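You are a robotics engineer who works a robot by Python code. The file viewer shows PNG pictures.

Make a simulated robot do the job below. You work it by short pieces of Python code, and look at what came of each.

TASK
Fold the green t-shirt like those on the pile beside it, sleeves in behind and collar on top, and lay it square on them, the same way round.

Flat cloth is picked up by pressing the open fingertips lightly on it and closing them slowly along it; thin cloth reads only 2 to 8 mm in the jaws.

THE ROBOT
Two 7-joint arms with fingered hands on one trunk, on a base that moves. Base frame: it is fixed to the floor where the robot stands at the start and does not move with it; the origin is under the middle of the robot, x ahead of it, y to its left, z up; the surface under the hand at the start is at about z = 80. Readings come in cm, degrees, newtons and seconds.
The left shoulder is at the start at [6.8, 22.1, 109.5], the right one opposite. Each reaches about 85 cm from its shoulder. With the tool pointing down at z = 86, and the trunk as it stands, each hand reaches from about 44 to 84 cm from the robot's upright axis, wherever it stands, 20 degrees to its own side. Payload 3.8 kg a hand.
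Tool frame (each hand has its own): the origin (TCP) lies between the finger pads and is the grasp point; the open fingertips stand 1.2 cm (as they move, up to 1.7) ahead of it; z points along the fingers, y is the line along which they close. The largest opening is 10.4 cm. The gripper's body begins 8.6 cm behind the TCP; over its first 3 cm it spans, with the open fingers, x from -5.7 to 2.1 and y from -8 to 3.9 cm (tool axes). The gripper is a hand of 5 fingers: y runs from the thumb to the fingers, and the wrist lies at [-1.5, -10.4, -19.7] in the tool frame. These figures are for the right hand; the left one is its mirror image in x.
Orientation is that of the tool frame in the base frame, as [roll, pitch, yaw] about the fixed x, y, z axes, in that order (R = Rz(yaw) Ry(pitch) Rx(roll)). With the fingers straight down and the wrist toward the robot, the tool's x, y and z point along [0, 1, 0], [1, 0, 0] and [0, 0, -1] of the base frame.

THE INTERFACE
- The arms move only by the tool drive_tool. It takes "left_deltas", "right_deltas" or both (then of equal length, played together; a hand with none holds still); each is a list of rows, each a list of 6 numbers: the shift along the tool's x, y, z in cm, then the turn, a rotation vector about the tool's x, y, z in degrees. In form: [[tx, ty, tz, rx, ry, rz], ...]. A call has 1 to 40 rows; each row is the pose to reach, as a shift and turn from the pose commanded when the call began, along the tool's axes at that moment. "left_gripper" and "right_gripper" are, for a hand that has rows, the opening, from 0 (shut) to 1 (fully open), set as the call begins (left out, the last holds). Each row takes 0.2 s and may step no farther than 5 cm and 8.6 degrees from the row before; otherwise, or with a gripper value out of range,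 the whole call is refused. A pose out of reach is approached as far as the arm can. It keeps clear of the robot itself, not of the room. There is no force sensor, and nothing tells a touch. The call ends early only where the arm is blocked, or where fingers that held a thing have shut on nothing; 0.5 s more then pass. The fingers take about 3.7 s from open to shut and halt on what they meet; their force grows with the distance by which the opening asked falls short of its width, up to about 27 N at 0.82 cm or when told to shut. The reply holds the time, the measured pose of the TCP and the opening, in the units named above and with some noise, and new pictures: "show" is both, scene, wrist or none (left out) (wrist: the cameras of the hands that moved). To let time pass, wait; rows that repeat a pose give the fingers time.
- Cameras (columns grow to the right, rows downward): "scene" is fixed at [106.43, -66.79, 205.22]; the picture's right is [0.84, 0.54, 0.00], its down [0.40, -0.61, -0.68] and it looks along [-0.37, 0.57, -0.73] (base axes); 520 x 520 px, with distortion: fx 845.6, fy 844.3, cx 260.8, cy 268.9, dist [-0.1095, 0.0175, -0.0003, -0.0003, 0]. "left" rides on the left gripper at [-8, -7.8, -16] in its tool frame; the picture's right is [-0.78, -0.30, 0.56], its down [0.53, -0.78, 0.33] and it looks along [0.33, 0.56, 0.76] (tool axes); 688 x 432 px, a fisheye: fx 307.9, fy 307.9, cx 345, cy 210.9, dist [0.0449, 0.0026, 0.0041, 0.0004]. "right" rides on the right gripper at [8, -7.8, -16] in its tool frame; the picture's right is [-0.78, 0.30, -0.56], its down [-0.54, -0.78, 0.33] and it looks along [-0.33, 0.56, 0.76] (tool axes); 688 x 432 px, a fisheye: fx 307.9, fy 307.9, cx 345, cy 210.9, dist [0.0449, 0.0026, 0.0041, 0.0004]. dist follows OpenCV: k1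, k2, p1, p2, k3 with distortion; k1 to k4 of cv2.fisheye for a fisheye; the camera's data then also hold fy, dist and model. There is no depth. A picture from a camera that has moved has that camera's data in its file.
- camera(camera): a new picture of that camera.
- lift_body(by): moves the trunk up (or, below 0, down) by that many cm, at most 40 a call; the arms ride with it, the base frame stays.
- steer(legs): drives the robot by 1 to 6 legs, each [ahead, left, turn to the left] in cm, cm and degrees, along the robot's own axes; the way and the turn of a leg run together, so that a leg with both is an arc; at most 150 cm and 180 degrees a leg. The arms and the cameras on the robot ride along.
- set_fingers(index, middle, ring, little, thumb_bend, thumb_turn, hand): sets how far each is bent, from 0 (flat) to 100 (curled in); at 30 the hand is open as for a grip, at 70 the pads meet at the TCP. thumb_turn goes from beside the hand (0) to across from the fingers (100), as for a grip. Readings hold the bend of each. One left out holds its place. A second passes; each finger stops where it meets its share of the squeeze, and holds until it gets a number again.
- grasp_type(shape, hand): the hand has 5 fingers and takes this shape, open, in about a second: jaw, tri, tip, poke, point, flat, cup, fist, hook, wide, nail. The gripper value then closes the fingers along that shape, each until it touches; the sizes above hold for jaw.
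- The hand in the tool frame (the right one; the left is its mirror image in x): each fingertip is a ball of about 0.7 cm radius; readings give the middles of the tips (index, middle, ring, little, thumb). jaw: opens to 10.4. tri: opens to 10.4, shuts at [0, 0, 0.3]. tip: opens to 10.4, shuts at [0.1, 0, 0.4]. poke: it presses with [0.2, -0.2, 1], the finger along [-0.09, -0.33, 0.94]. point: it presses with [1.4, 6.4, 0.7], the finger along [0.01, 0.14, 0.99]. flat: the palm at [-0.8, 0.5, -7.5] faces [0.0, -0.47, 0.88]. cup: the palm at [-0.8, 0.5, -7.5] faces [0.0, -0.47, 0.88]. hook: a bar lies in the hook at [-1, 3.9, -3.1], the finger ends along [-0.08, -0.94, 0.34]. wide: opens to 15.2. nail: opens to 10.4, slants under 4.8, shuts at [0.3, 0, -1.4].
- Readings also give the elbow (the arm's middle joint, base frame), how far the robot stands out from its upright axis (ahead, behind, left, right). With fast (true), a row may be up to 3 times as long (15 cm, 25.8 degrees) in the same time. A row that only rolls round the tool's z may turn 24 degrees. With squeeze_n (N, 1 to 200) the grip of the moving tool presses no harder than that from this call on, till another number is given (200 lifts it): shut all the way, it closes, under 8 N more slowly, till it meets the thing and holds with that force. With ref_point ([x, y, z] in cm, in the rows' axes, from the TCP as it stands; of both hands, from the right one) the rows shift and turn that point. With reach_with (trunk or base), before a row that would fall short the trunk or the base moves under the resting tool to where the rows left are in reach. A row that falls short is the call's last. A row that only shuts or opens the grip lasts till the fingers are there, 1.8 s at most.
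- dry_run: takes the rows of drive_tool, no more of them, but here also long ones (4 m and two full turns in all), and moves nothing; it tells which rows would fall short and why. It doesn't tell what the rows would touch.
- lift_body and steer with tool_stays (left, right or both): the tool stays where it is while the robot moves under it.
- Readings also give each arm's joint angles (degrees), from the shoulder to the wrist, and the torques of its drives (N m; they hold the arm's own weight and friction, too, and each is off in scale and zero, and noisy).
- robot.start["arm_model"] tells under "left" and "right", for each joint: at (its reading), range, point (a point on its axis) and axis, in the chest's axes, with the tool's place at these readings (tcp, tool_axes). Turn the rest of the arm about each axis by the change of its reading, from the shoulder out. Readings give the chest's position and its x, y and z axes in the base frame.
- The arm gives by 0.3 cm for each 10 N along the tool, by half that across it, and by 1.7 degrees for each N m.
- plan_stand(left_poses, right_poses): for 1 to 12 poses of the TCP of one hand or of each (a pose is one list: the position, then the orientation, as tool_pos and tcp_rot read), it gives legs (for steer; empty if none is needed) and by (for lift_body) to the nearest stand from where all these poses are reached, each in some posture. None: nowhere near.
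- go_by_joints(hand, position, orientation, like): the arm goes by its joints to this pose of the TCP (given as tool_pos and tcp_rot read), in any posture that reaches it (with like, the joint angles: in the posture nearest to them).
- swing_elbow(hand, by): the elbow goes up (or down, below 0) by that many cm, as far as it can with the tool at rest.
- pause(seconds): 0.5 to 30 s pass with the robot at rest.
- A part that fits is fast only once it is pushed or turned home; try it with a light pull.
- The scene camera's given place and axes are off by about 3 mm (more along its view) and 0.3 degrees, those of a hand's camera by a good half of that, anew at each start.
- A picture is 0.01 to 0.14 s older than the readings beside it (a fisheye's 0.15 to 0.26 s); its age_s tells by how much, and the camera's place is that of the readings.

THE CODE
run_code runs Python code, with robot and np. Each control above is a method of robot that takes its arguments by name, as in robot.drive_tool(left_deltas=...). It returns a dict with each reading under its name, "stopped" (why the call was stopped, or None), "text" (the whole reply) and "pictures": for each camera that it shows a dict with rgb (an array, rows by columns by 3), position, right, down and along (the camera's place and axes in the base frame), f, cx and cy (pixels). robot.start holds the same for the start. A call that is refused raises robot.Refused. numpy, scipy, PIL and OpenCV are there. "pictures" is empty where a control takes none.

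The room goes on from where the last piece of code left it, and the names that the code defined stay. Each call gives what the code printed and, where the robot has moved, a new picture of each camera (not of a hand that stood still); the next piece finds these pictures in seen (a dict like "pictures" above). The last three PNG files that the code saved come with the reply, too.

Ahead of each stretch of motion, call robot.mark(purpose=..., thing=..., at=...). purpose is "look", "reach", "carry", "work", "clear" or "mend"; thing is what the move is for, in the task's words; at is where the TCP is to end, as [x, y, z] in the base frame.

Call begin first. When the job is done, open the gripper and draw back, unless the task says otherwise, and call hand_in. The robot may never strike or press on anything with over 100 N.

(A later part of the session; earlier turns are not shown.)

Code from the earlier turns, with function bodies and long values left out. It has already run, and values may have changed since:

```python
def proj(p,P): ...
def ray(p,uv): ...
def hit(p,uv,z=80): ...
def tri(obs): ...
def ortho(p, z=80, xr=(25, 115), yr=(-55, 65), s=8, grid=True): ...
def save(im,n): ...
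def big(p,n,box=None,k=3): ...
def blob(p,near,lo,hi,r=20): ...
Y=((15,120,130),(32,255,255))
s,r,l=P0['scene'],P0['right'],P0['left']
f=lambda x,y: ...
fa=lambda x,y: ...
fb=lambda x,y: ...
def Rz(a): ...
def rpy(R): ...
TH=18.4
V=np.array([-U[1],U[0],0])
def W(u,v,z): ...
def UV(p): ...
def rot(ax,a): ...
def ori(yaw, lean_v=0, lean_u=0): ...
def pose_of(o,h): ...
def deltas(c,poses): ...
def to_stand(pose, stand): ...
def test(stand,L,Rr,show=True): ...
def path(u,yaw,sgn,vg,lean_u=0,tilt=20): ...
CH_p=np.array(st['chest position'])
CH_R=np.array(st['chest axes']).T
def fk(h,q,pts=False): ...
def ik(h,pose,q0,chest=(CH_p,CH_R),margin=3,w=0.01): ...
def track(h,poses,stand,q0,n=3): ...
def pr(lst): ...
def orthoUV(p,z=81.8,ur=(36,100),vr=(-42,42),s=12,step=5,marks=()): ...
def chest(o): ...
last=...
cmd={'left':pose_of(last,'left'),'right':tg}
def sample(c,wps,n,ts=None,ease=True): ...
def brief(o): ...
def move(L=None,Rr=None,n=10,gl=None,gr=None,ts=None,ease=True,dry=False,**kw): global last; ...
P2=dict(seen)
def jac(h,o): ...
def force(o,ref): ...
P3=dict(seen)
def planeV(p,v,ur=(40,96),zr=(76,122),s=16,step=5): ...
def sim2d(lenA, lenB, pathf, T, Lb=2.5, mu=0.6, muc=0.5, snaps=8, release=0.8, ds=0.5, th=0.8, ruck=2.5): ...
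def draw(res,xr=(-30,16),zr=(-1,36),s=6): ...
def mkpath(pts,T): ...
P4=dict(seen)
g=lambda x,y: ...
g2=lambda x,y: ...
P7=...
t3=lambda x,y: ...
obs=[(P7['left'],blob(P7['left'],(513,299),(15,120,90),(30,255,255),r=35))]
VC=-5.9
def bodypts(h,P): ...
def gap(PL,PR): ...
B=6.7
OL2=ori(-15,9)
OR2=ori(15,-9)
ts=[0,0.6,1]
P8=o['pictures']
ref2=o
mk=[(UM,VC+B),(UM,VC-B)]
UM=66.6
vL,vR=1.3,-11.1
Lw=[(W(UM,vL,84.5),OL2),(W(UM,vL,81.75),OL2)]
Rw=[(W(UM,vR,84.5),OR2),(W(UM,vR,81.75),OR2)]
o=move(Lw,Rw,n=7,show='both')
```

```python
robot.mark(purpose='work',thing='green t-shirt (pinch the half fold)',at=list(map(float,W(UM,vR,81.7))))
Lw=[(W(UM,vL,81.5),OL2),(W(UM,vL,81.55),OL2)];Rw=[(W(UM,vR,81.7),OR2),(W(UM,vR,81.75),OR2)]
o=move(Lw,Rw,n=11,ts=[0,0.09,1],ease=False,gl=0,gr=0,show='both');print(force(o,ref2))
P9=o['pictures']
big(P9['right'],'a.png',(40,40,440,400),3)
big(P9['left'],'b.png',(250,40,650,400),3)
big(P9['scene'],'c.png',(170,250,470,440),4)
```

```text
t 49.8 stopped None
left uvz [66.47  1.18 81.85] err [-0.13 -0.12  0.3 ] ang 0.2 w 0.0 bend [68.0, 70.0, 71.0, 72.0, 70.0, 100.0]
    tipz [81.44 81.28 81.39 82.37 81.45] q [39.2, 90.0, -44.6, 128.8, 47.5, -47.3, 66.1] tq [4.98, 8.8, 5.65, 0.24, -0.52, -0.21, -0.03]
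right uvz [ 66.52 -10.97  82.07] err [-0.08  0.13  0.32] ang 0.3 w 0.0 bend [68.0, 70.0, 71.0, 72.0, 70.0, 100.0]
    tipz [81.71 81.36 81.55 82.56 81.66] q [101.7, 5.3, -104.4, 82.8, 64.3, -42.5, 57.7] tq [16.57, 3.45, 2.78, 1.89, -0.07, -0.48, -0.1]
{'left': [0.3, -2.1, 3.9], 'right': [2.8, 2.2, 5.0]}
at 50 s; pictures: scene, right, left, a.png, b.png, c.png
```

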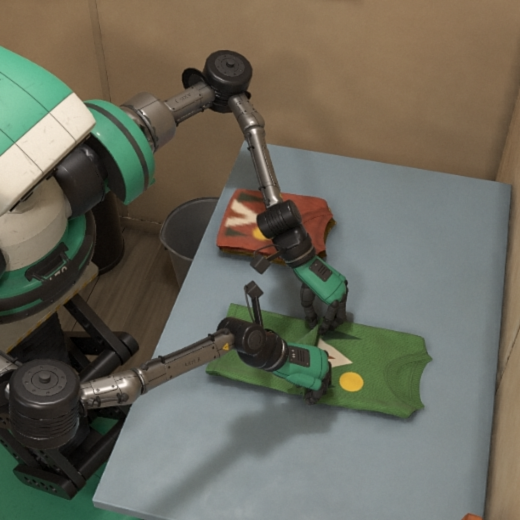

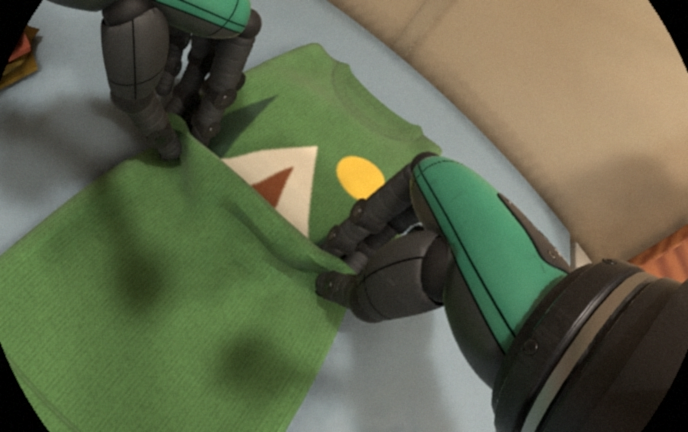

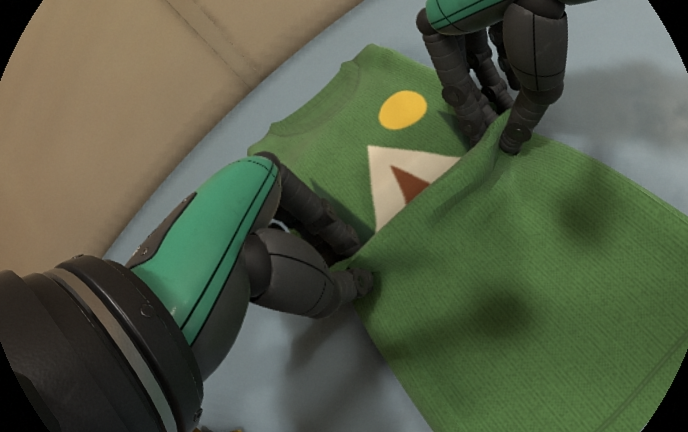

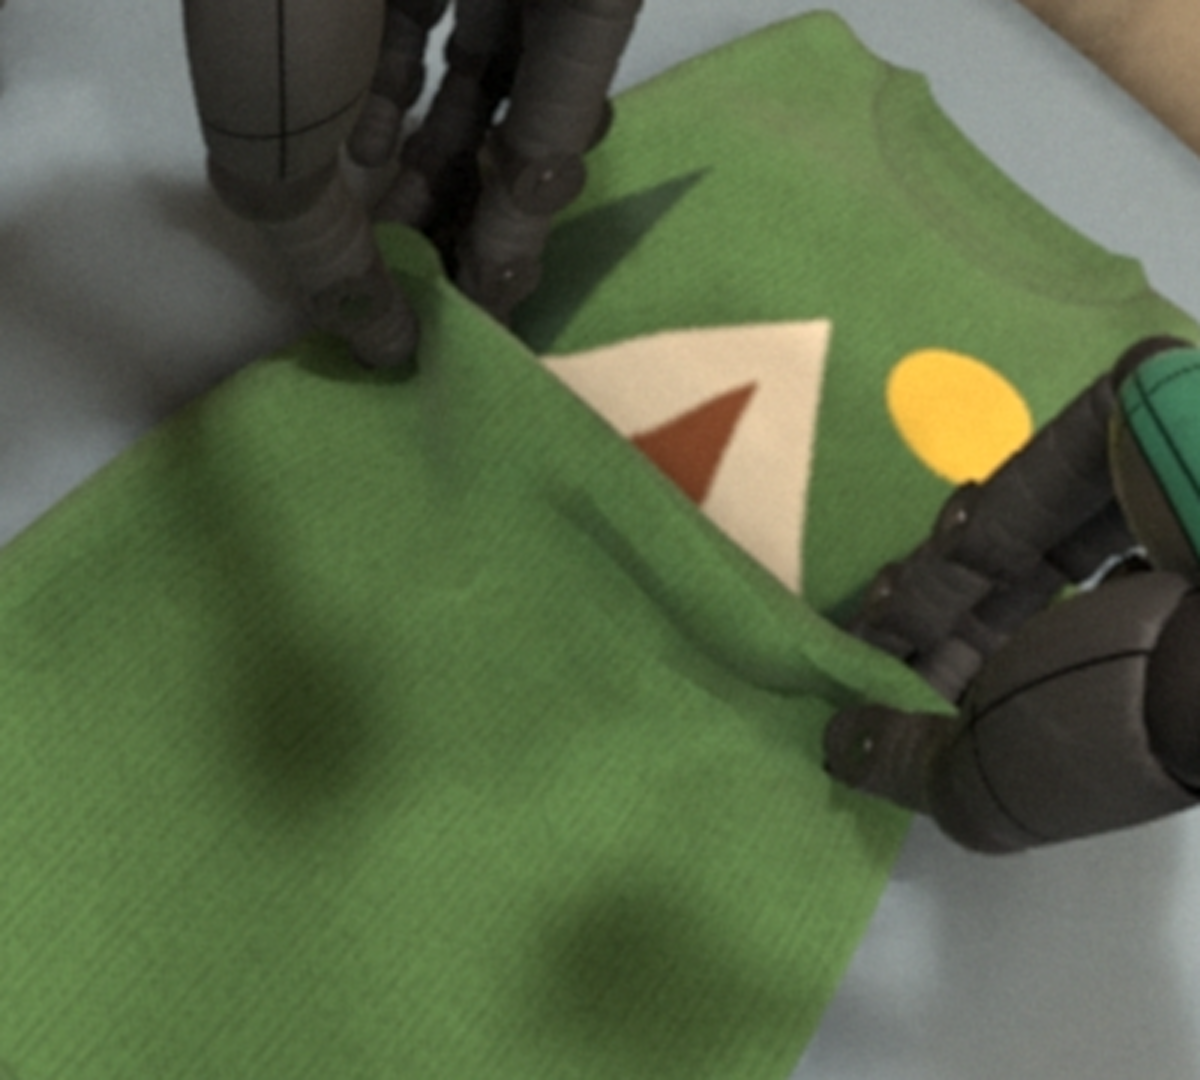

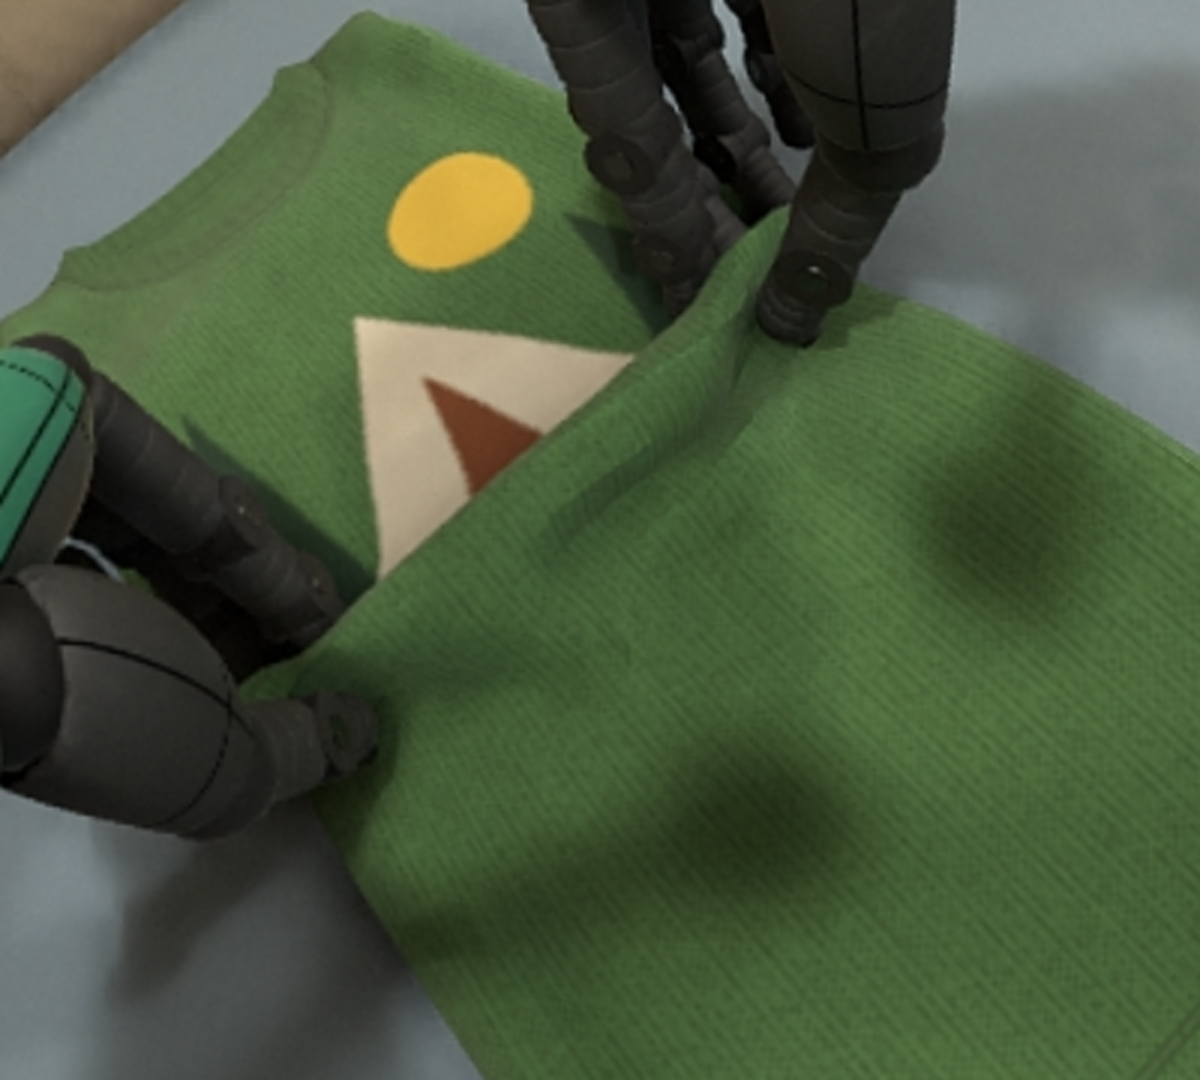

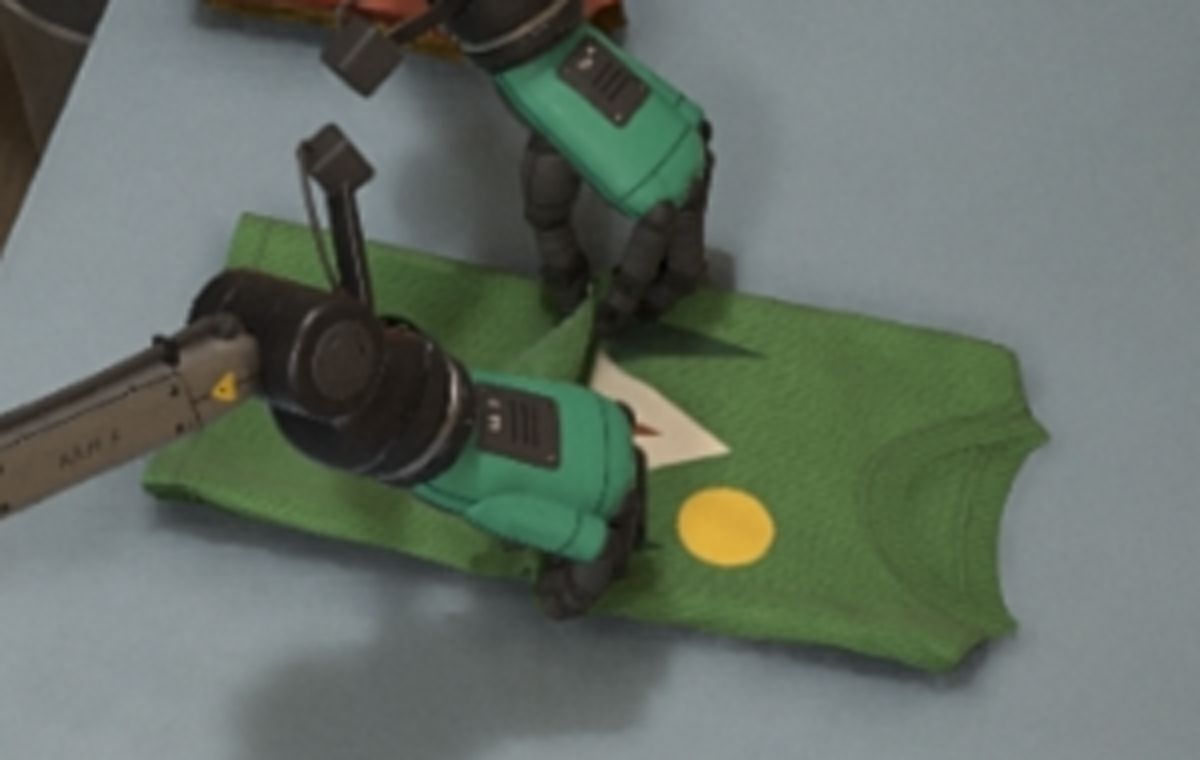

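```python
robot.mark(purpose='work',thing='green t-shirt (lift by the half fold)',at=list(map(float,W(UM,vR,94))))
o=move([(W(UM,vL,94),OL2)],[(W(UM,vR,94),OR2)],n=10,show='both')
P10=o['pictures']
big(P10['scene'],'c.png',(170,220,470,440),4)
```

```text
t 52.5 stopped None
left uvz [66.57  1.28 94.01] err [-0.03 -0.02  0.01] ang 0.2 w 0.0 bend [67.0, 70.0, 71.0, 72.0, 70.0, 100.0]
    tipz [93.55 93.44 93.46 94.54 93.63] q [49.0, 94.1, -32.1, 131.0, 70.5, -60.2, 55.6] tq [7.76, 7.1, 8.24, -0.9, -0.48, 0.37, -0.02]
right uvz [ 66.62 -11.08  93.99] err [ 0.02  0.02 -0.01] ang 0.1 w 0.0 bend [67.0, 70.0, 71.0, 72.0, 70.0, 100.0]
    tipz [93.58 93.3  93.49 94.5  93.56] q [111.0, 7.2, -95.1, 84.8, 76.6, -52.8, 50.6] tq [20.38, 3.21, 5.21, -0.25, -0.27, 0.38, -0.11]
at 53 s; pictures: scene, right, left, c.png
```

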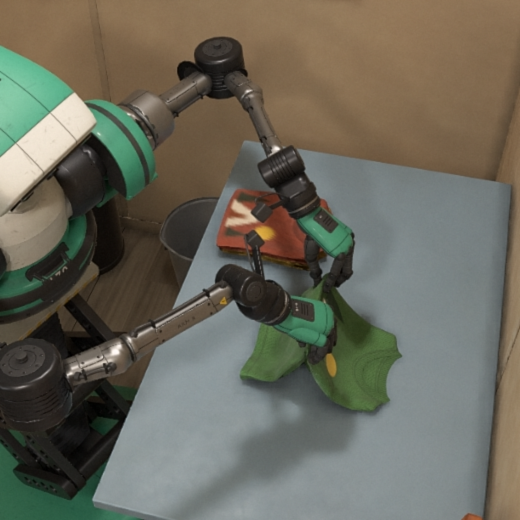

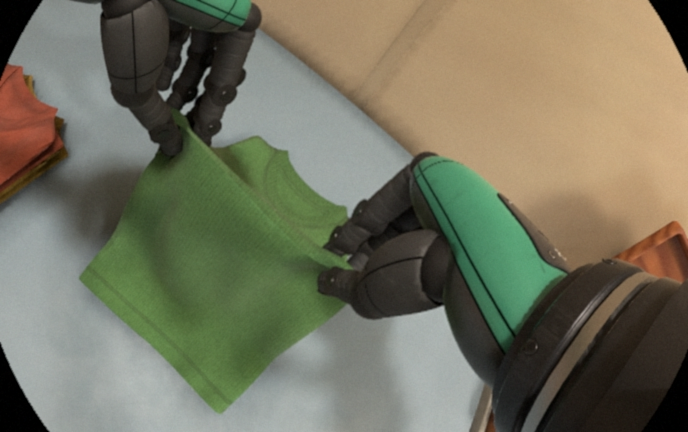

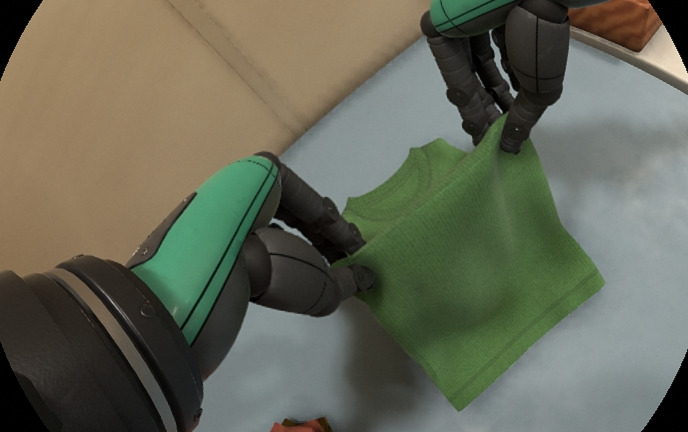

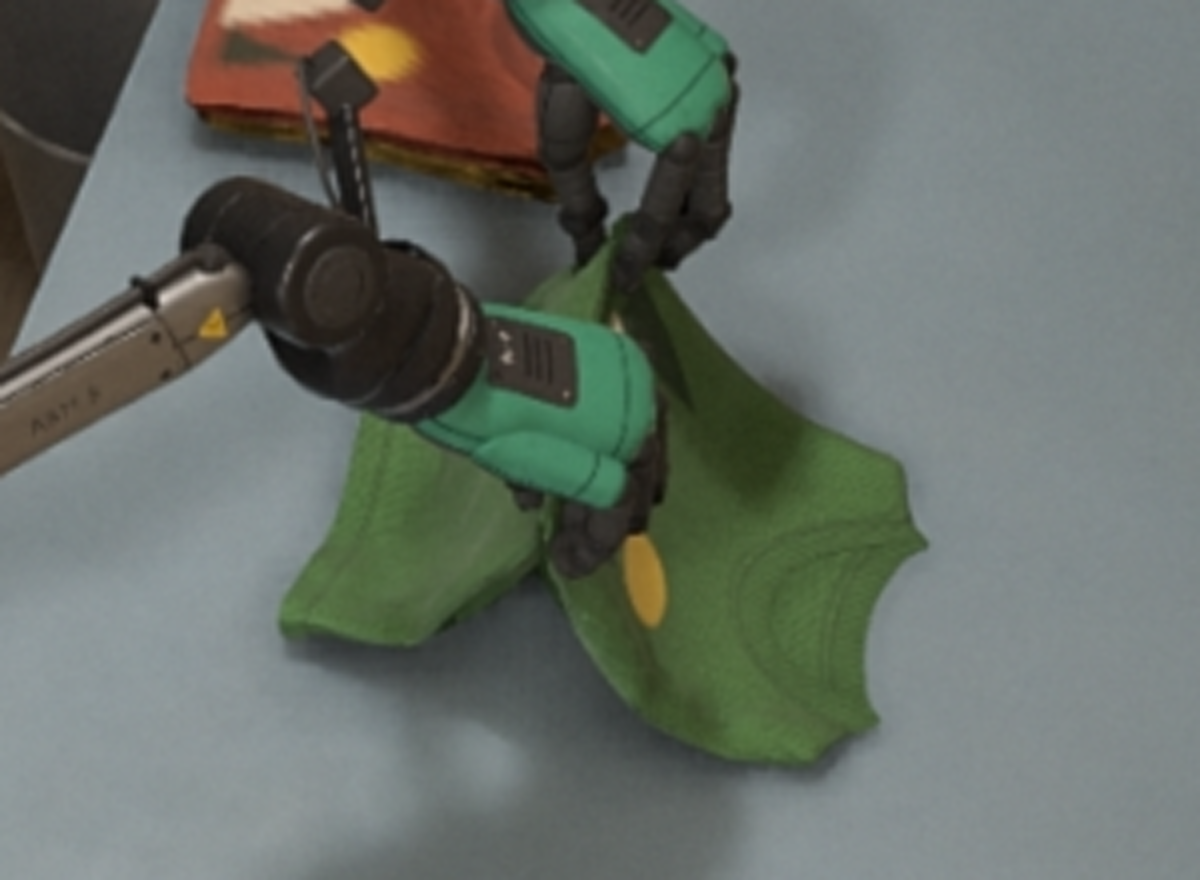

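```python
save(np.hstack([orthoUV(P4['right'],0,(-80,40),(-30,100),4,step=10),orthoUV(P2['right'],0,(-80,40),(-30,100),4,step=10)]),'a.png')
VC2=(vL+vR)/2;HB=(vL-vR)/2
def pair(u,v,z,tilt=0,yaw=0):
    Q=Rz(yaw)@rot(V,tilt);c=W(u,v,z)
    return (c+Q@(V*HB),Q@OL2),(c-Q@(V*HB),Q@OR2)
def chest_at(u0,v0,hd):
    Q=Rz(hd);return (Q@CH_p+W(u0,v0,0),Q@CH_R)
seq=[('now',chest(last),[(66.6,-4.9,104),(64,8,111)]),('mid',chest_at(2.5,6,7),[(64,8,111)]),('end',chest_at(-6,20,18.4),[(64,8,111),(64,23.4,110),(58,23.4,103,-5),(50,23.4,95,-22),(44,23.4,90,-40),(38,23.4,94,-40)])]
for k,h in enumerate(('left','right')):
    q=np.array(last[h+'_joint angles'])
    for nm,c,pp in seq:
        for a in pp:
            q,e=ik(h,pair(*a)[k],q,c,w=0.003);p,R,Pj=fk(h,q,True)
            print(h,nm,a,q.round().astype(int).tolist(),round(e,1),'elbow',UV(c[1]@Pj[3]+c[0]).round(0))
pp=[pair(66.6,-4.9,102),pair(65.5,0,109),pair(64,8,111)]
d=move([a for a,b in pp],[b for a,b in pp],n=15,dry=True)
```

```text
left now (66.6, -4.9, 104) [63, 84, -25, 125, 79, -82, 49] 0.0 elbow [ 42.  34. 109.]
left now (64, 8, 111) [82, 109, -37, 118, 104, -77, 27] 0.0 elbow [ 30.  38. 115.]
left mid (64, 8, 111) [-8, 144, 28, 96, 128, -44, 31] 0.0 elbow [ 27.  40. 132.]
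left end (64, 8, 111) [-60, 144, 90, 90, 81, -51, 50] 11.6 elbow [ 25.  57. 117.]
left end (64, 23.4, 110) [-59, 144, 90, 74, 92, -61, 29] 3.4 elbow [ 25.  57. 118.]
left end (58, 23.4, 103, -5) [-61, 138, 86, 91, 81, -57, 42] 0.0 elbow [ 23.  60. 116.]
left end (50, 23.4, 95, -22) [-63, 122, 72, 126, 36, -49, 77] 0.0 elbow [ 18.  65. 113.]
left end (44, 23.4, 90, -40) [-63, 121, 49, 140, -15, -63, 108] 0.0 elbow [ 18.  66. 112.]
left end (38, 23.4, 94, -40) [-57, 125, 47, 141, -11, -63, 110] 6.6 elbow [ 19.  65. 114.]
right now (66.6, -4.9, 104) [118, 6, -87, 79, 86, -62, 44] 0.0 elbow [ 35. -42. 118.]
right now (64, 8, 111) [128, -15, -82, 62, 90, -68, 49] 0.0 elbow [ 35. -31. 122.]
right mid (64, 8, 111) [121, 13, -84, 68, 90, -69, 35] 0.0 elbow [ 31. -26. 120.]
right end (64, 8, 111) [119, 33, -82, 57, 93, -72, 13] 0.0 elbow [ 26. -16. 117.]
right end (64, 23.4, 110) [119, 16, -85, 53, 89, -69, 27] 0.0 elbow [ 28.  -7. 118.]
right end (58, 23.4, 103, -5) [115, 32, -89, 88, 75, -61, 48] 0.0 elbow [ 26. -15. 115.]
right end (50, 23.4, 95, -22) [102, 46, -91, 122, 33, -61, 76] 0.0 elbow [ 23. -21. 109.]
right end (44, 23.4, 90, -40) [88, 49, -101, 136, -12, -72, 91] 0.0 elbow [ 21. -22. 104.]
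right end (38, 23.4, 94, -40) [84, 43, -94, 141, -8, -84, 85] 3.7 elbow [ 23. -20. 102.]
every row is in reach
left fingertips at the last pose, as now bent (base frame): [[57.0, 33.1, 110.7], [56.9, 34.7, 110.5], [56.1, 36.3, 110.5], [56.1, 38.1, 111.6], [55.2, 33.5, 110.6]]
right fingertips at the last pose, as now bent (base frame): [[60.3, 22.8, 110.6], [61.3, 21.1, 110.3], [61.7, 19.7, 110.5], [62.6, 18.2, 111.5], [59.2, 21.3, 110.6]]
at 53 s; pictures: scene, a.png
```

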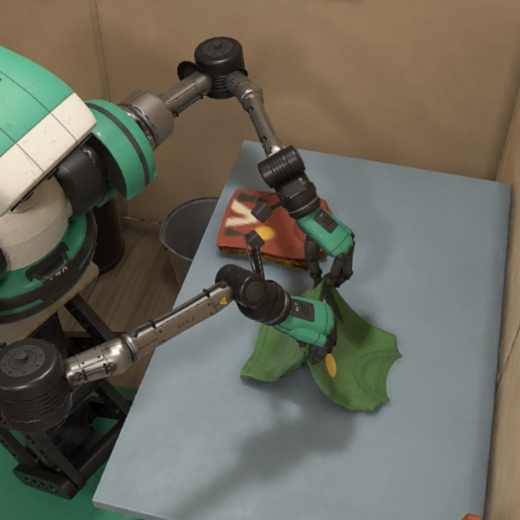

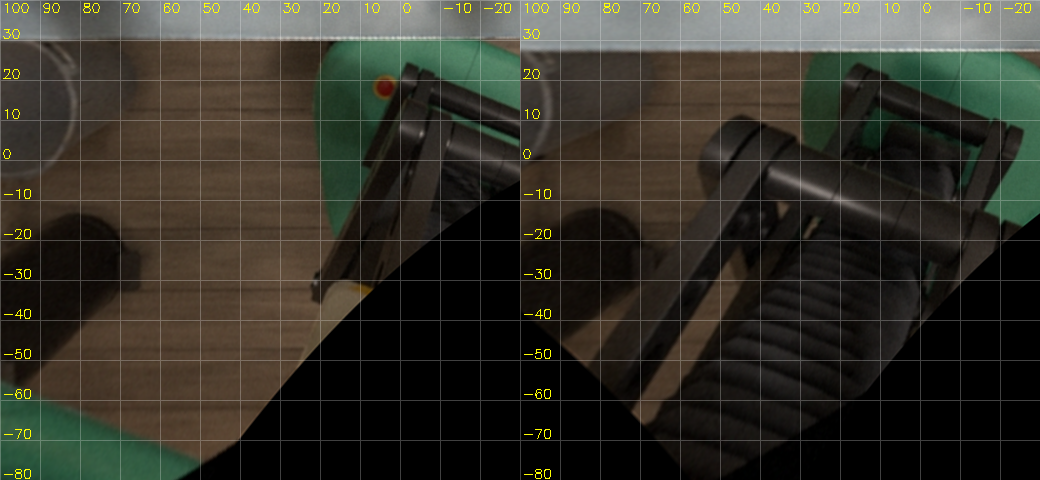

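```python
a,b=pair(66.6,VC2,110.5)
d=move([a],[b],n=11,dry=True)
if 'short' not in d['text']:
    robot.mark(purpose='carry',thing='green t-shirt',at=list(map(float,b[0])))
    o=move([a],[b],n=11,show='both')
    P11=o['pictures']
    big(P11['scene'],'c.png',(200,170,440,420),4)
```

```text
every row is in reach
left fingertips at the last pose, as now bent (base frame): [[63.5, 21.6, 110.2], [63.4, 23.2, 110.0], [62.6, 24.9, 110.0], [62.7, 26.7, 111.1], [61.8, 22.0, 110.1]]
right fingertips at the last pose, as now bent (base frame): [[66.8, 11.4, 110.1], [67.8, 9.7, 109.8], [68.3, 8.2, 110.0], [69.2, 6.8, 111.1], [65.7, 9.9, 110.1]]
t 55.9 stopped None
left uvz [ 66.55   1.27 110.45] err [-0.05 -0.03 -0.05] ang 0.2 w 0.0 bend [67.0, 70.0, 71.0, 72.0, 70.0, 100.0]
    tipz [109.99 109.88 109.9  110.98 110.07] q [76.7, 71.4, -23.9, 118.7, 77.8, -98.9, 46.8] tq [9.17, 4.27, 6.69, -0.43, -0.51, 0.65, 0.04]
right uvz [ 66.56 -11.1  110.51] err [-0.04  0.    0.01] ang 0.1 w 0.0 bend [67.0, 70.0, 71.0, 72.0, 70.0, 100.0]
    tipz [110.09 109.78 110.   111.01 110.08] q [123.5, 3.6, -83.2, 72.7, 92.0, -67.0, 39.5] tq [19.16, 6.02, 4.64, -0.19, -0.34, 0.66, -0.04]
at 56 s; pictures: scene, right, left, c.png
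```

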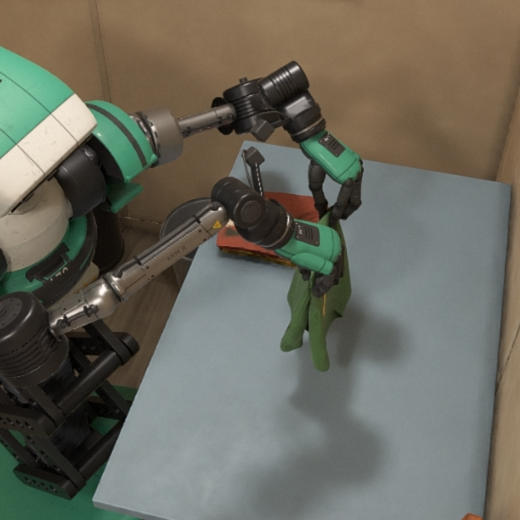

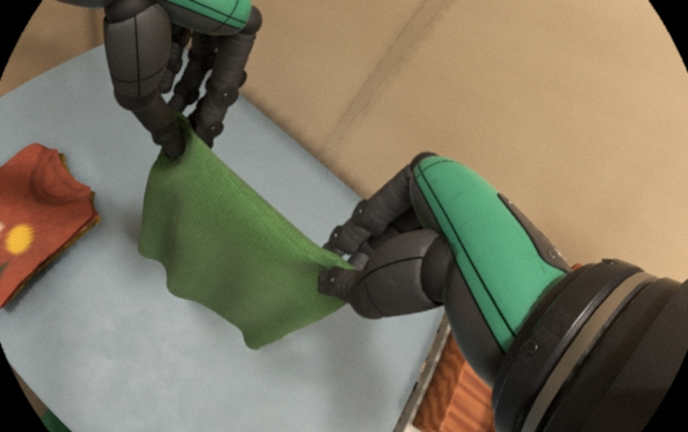

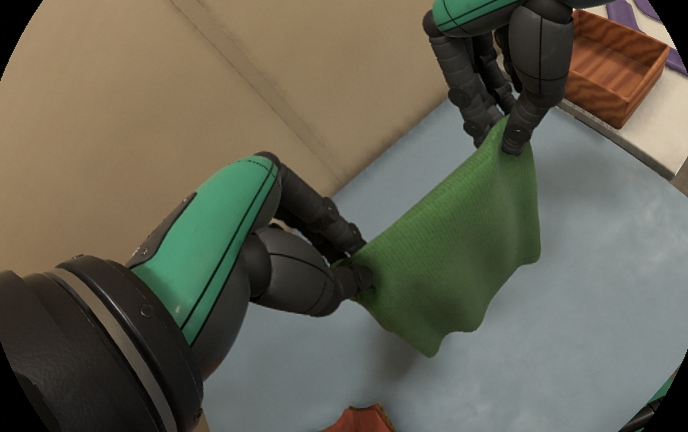

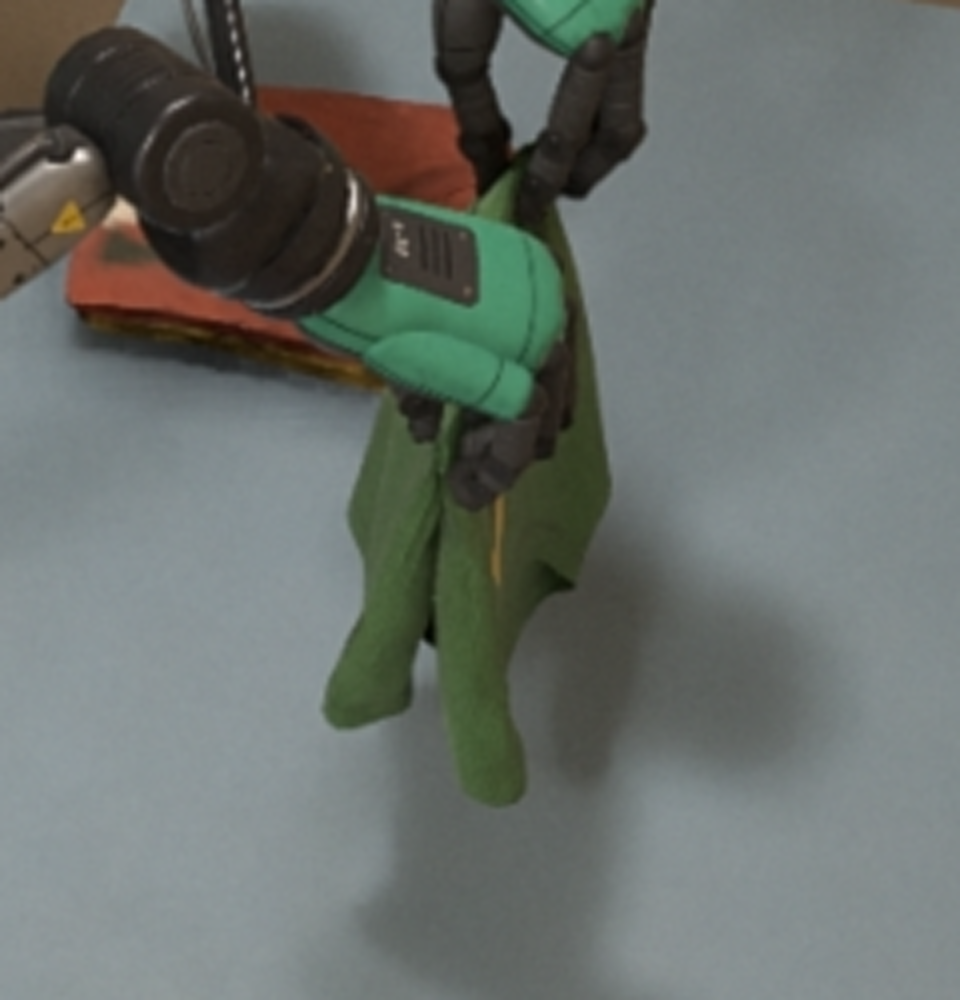

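```python
g=lambda x,y:(200+x/4-.375,170+y/4-.375)
for n,ob in dict(hemR=[(P11['right'],(253,349)),(P11['left'],(539,261)),(P11['scene'],g(335,722))],hemL=[(P11['right'],(140,254)),(P11['left'],(432,357)),(P11['scene'],g(349,520))],mid=[(P11['right'],(172,293)),(P11['left'],(474,331))]).items():
    X,res=tri(ob);print(n,UV(X).round(1),res)
def hitv(p,uv,v):
    d=ray(p,uv);t=(v-p['position']@V)/(d@V);return p['position']+t*d
print('shoulder R',UV(hitv(P11['scene'],g(495,803),-13)).round(1),'collar L',UV(hitv(P11['scene'],g(576,588),0.7)).round(1),'shoulder L',UV(hitv(P11['scene'],g(610,490),4.5)).round(1))
obs.append((P11['right'],blob(P11['right'],(19,239),(15,110,120),(32,255,255),r=18)))
ob2=[(l,blob(l,(465,356),*Y,r=22))]+[(p,blob(p,n,(15,110,120),(32,255,255),r=r_)) for p,n,r_ in ((P4['right'],(328,181),18),(P3['right'],(316,144),14),(P7['right'],(299,116),14),(P2['right'],(410,44),14),(P11['right'],(19,239),20))]
X,res=tri(ob2);print('red sun',UV(X).round(2),res)
big(P11['right'],'a.png',(0,90,380,380),3)
big(P11['left'],'b.png',(310,90,600,432),3)
```

```text
hemR [ 61.9 -12.1  92.6] [array([1.4, 2.7]), array([-3.3,  0.3]), array([-0.5, -0.3])]
hemL [61.   4.  88.7] [array([ 4. , 14.2]), array([3.8, 8. ]), array([11.4, -5.5])]
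mid [60.5 -2.  96.2] [array([ 0.1, -0.1]), array([0.1, 0.1])]
shoulder R [ 69.1 -13.   90.3] collar L [70.1  0.7 88.7] shoulder L [70.8  4.5 91.4]
red sun [50.46 20.6  84.81] [array([-1. ,  4.2]), array([3.7, 1.7]), array([0.1, 1. ]), array([ 0.2, -0.8]), array([-0.4,  0.2]), array([0.5, 3.4])]
at 56 s; pictures: a.png, b.png
```

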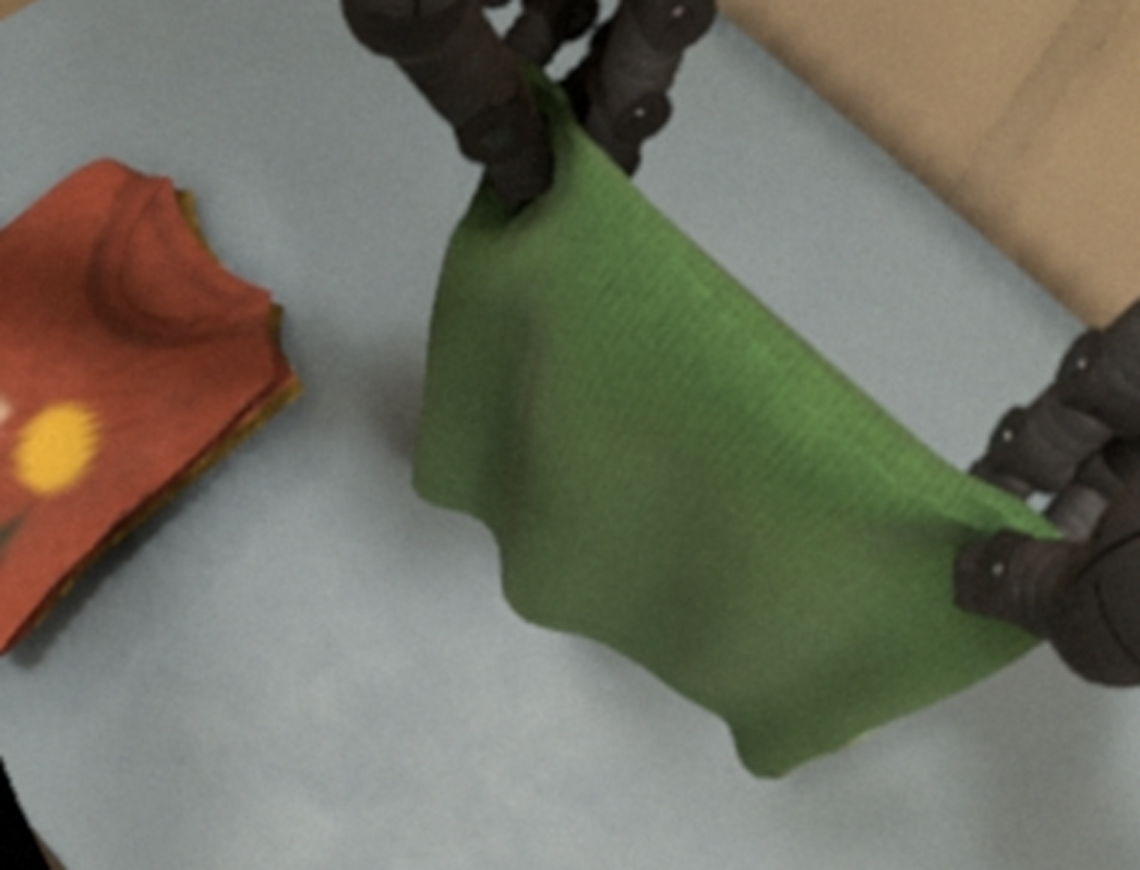

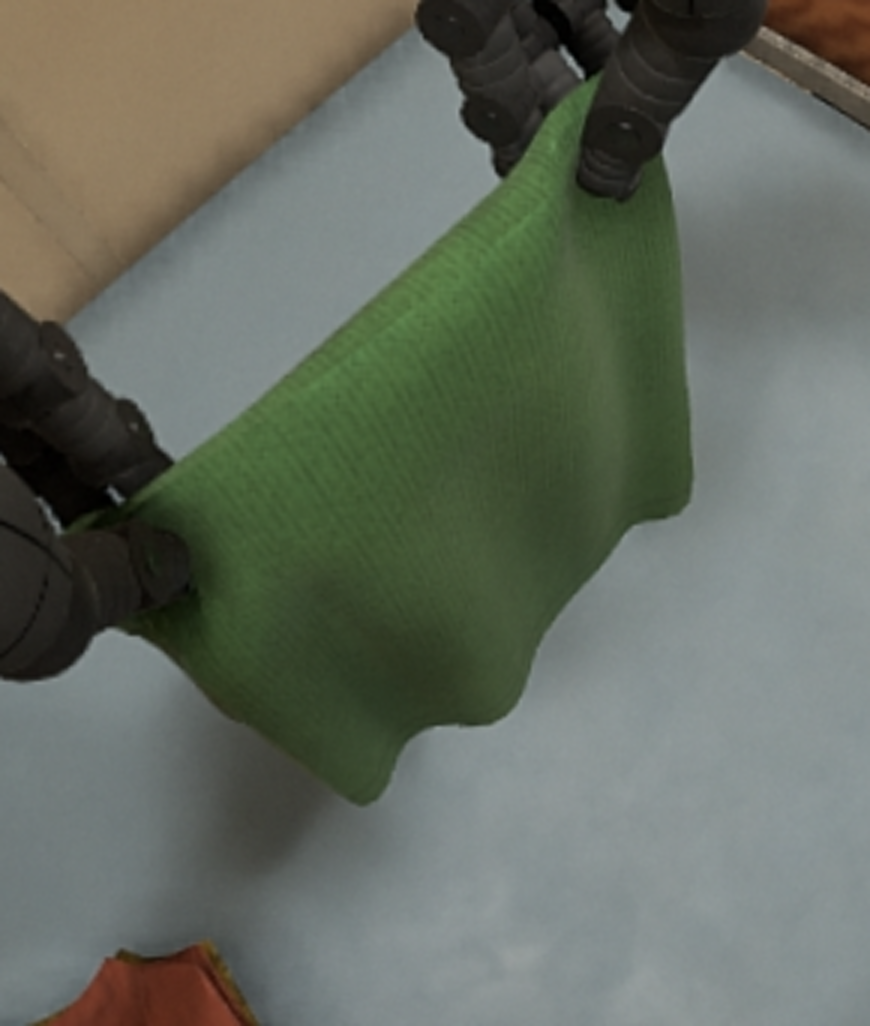

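```python
def leg_to(o,u0,v0,hd):
    x,y,h=o['robot x, y, heading'];D=Rz(-h)@(W(u0,v0,0)-np.array([x,y,0]));th=hd-h
    a=Rz(-th/2)@D/np.sinc(np.radians(th/2)/np.pi)
    return [float(a[0]),float(a[1]),float(th)]
lg=leg_to(last,-6.0,-4.9,TH+1);print(lg)
for k,h in enumerate(('left','right')):
    q=np.array(last[h+'_joint angles'])
    for t in (0.33,0.66,1):
        c=chest_at(11.1+(-6-11.1)*t,-8.5+3.6*t,-4.2+23.6*t);q,e=ik(h,cmd[h],q,c,w=0.003);print(h,t,q.round().astype(int).tolist(),round(e,1))
```

```text
[-17.596496495148482, 0.36317529611364546, 23.599999999999998]
left 0.33 [88, 50, -37, 101, 66, -98, 38] 0.0
left 0.66 [96, 31, -45, 78, 61, -91, 29] 0.0
left 1 [108, 6, -49, 38, 59, -79, 13] 0.0
right 0.33 [122, 8, -85, 64, 92, -68, 34] 0.0
right 0.66 [120, 12, -85, 55, 92, -68, 27] 0.0
right 1 [119, 16, -85, 43, 92, -69, 18] 0.0
at 56 s; pictures: none, as the robot has not moved
```

```python
lg=leg_to(last,-6.0,-4.9,TH)
robot.mark(purpose='carry',thing='green t-shirt',at=list(map(float,pair(64.6,23.8,110.5)[1][0])))
o=robot.steer(legs=[lg],tool_stays='both');last=o;brief(o);print(o['robot x, y, heading'],UV(np.r_[o['robot x, y, heading'][:2],0]),o['chest position'])
pL,pR=UV(o['left_tool_pos']),UV(o['right_tool_pos'])
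ok=o['stopped'] is None and abs(pL[1]-pR[1]-12.4)<1 and abs(pL[0]-pR[0])<1 and pR[2]>109.5
print(ok)
if ok:
    mid=(pL+pR)/2;x,y,h=o['robot x, y, heading']
    D=Rz(-h)@(W(64.6-mid[0],23.8-mid[1],0))
    o=robot.steer(legs=[[float(D[0]),float(D[1]),0]]);last=o
    cmd={h:pose_of(o,h) for h in ('left','right')};brief(o);print(o['robot x, y, heading'],UV(np.r_[o['robot x, y, heading'][:2],0]))
```

```text
t 60.7 stopped None
left uvz [ 66.86   1.15 110.52] err [ 0.26 -0.15  0.02] ang 0.2 w 0.0 bend [67.0, 70.0, 71.0, 72.0, 70.0, 100.0]
    tipz [110.06 109.95 109.96 111.04 110.14] q [106.4, 7.2, -47.0, 40.5, 57.0, -80.6, 13.6] tq [20.01, 0.57, 4.28, 3.86, -0.24, 0.71, -0.01]
right uvz [ 66.82 -11.23 110.53] err [ 0.22 -0.13  0.03] ang 0.2 w 0.0 bend [67.0, 70.0, 71.0, 72.0, 70.0, 100.0]
    tipz [110.11 109.8  110.03 111.04 110.2 ] q [118.6, 13.6, -83.4, 41.3, 90.8, -69.3, 17.1] tq [24.3, 2.79, 2.81, 2.0, -0.16, 0.72, -0.09]
[-3.79, -6.48, 18.6] [-5.64164584 -4.95240671  0.        ] [-1.21, -5.48, 110.35]
True
t 63.0 stopped None
left uvz [ 64.61  30.01 110.46] err [0. 0. 0.] ang 0.0 w 0.0 bend [67.0, 70.0, 71.0, 72.0, 70.0, 100.0]
    tipz [110.   109.89 109.91 110.99 110.08] q [106.4, 7.2, -47.0, 40.5, 57.0, -80.6, 13.6] tq [20.51, 0.99, 4.12, 3.21, -0.34, 0.64, 0.0]
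right uvz [ 64.7   17.61 110.47] err [0. 0. 0.] ang 0.0 w 0.0 bend [67.0, 70.0, 71.0, 72.0, 70.0, 100.0]
    tipz [110.05 109.74 109.96 110.97 110.14] q [118.6, 13.6, -83.5, 41.3, 90.8, -69.3, 17.1] tq [24.06, 3.11, 3.01, 2.17, 0.03, 0.71, -0.06]
[-14.97, 20.08, 19.0] [-7.86644123 23.7786964   0.        ]
at 63 s; pictures: scene, right, left
```

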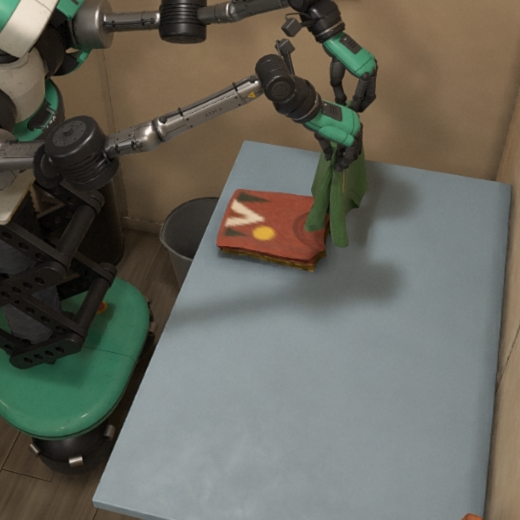

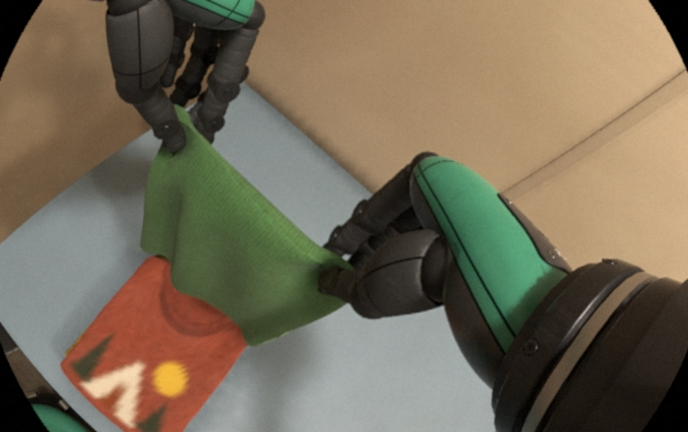

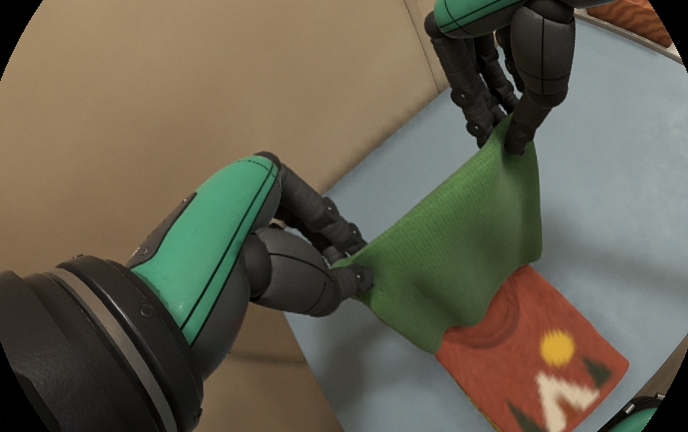

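```python
P12=dict(seen)
ob=[(P12['right'],blob(P12['right'],(170,379),(15,110,120),(32,255,255),r=26)),(P12['left'],blob(P12['left'],(556,348),(15,110,100),(32,255,255),r=26))]
X,res=tri(ob);print('sun',UV(X).round(2),res)
X,res=tri(ob+ob2[1:]);print('sun all',UV(X).round(2),res)
save(np.hstack([orthoUV(P12[k],85.3,(36,68),(10,38),15) for k in ('right','left','scene')]),'a.png')
big(P12['scene'],'b.png',(200,120,400,290),6)
for n,ob_ in dict(hemR=[(P12['right'],(253,345)),(P12['left'],(540,260))],hemL=[(P12['right'],(142,251)),(P12['left'],(431,353))]).items():
    X,res=tri(ob_);print(n,UV(X).round(1),res)
```

```text
sun [51.88 21.59 92.8 ] [array([-0.8,  0.9]), array([-0.8, -0.9])]
sun all [50.66 21.09 84.49] [array([0.9, 7.1]), array([-3. ,  6.3]), array([4.9, 0.8]), array([0.9, 0.8]), array([0.4, 0. ]), array([-0.5,  1.1]), array([0.9, 0.9])]
hemR [59.4 17.7 97.2] [array([-2.4,  2.4]), array([-2.1, -2.6])]
hemL [59.1 31.1 98.2] [array([ 1. , -1.1]), array([1. , 1.1])]
at 63 s; pictures: a.png, b.png
```

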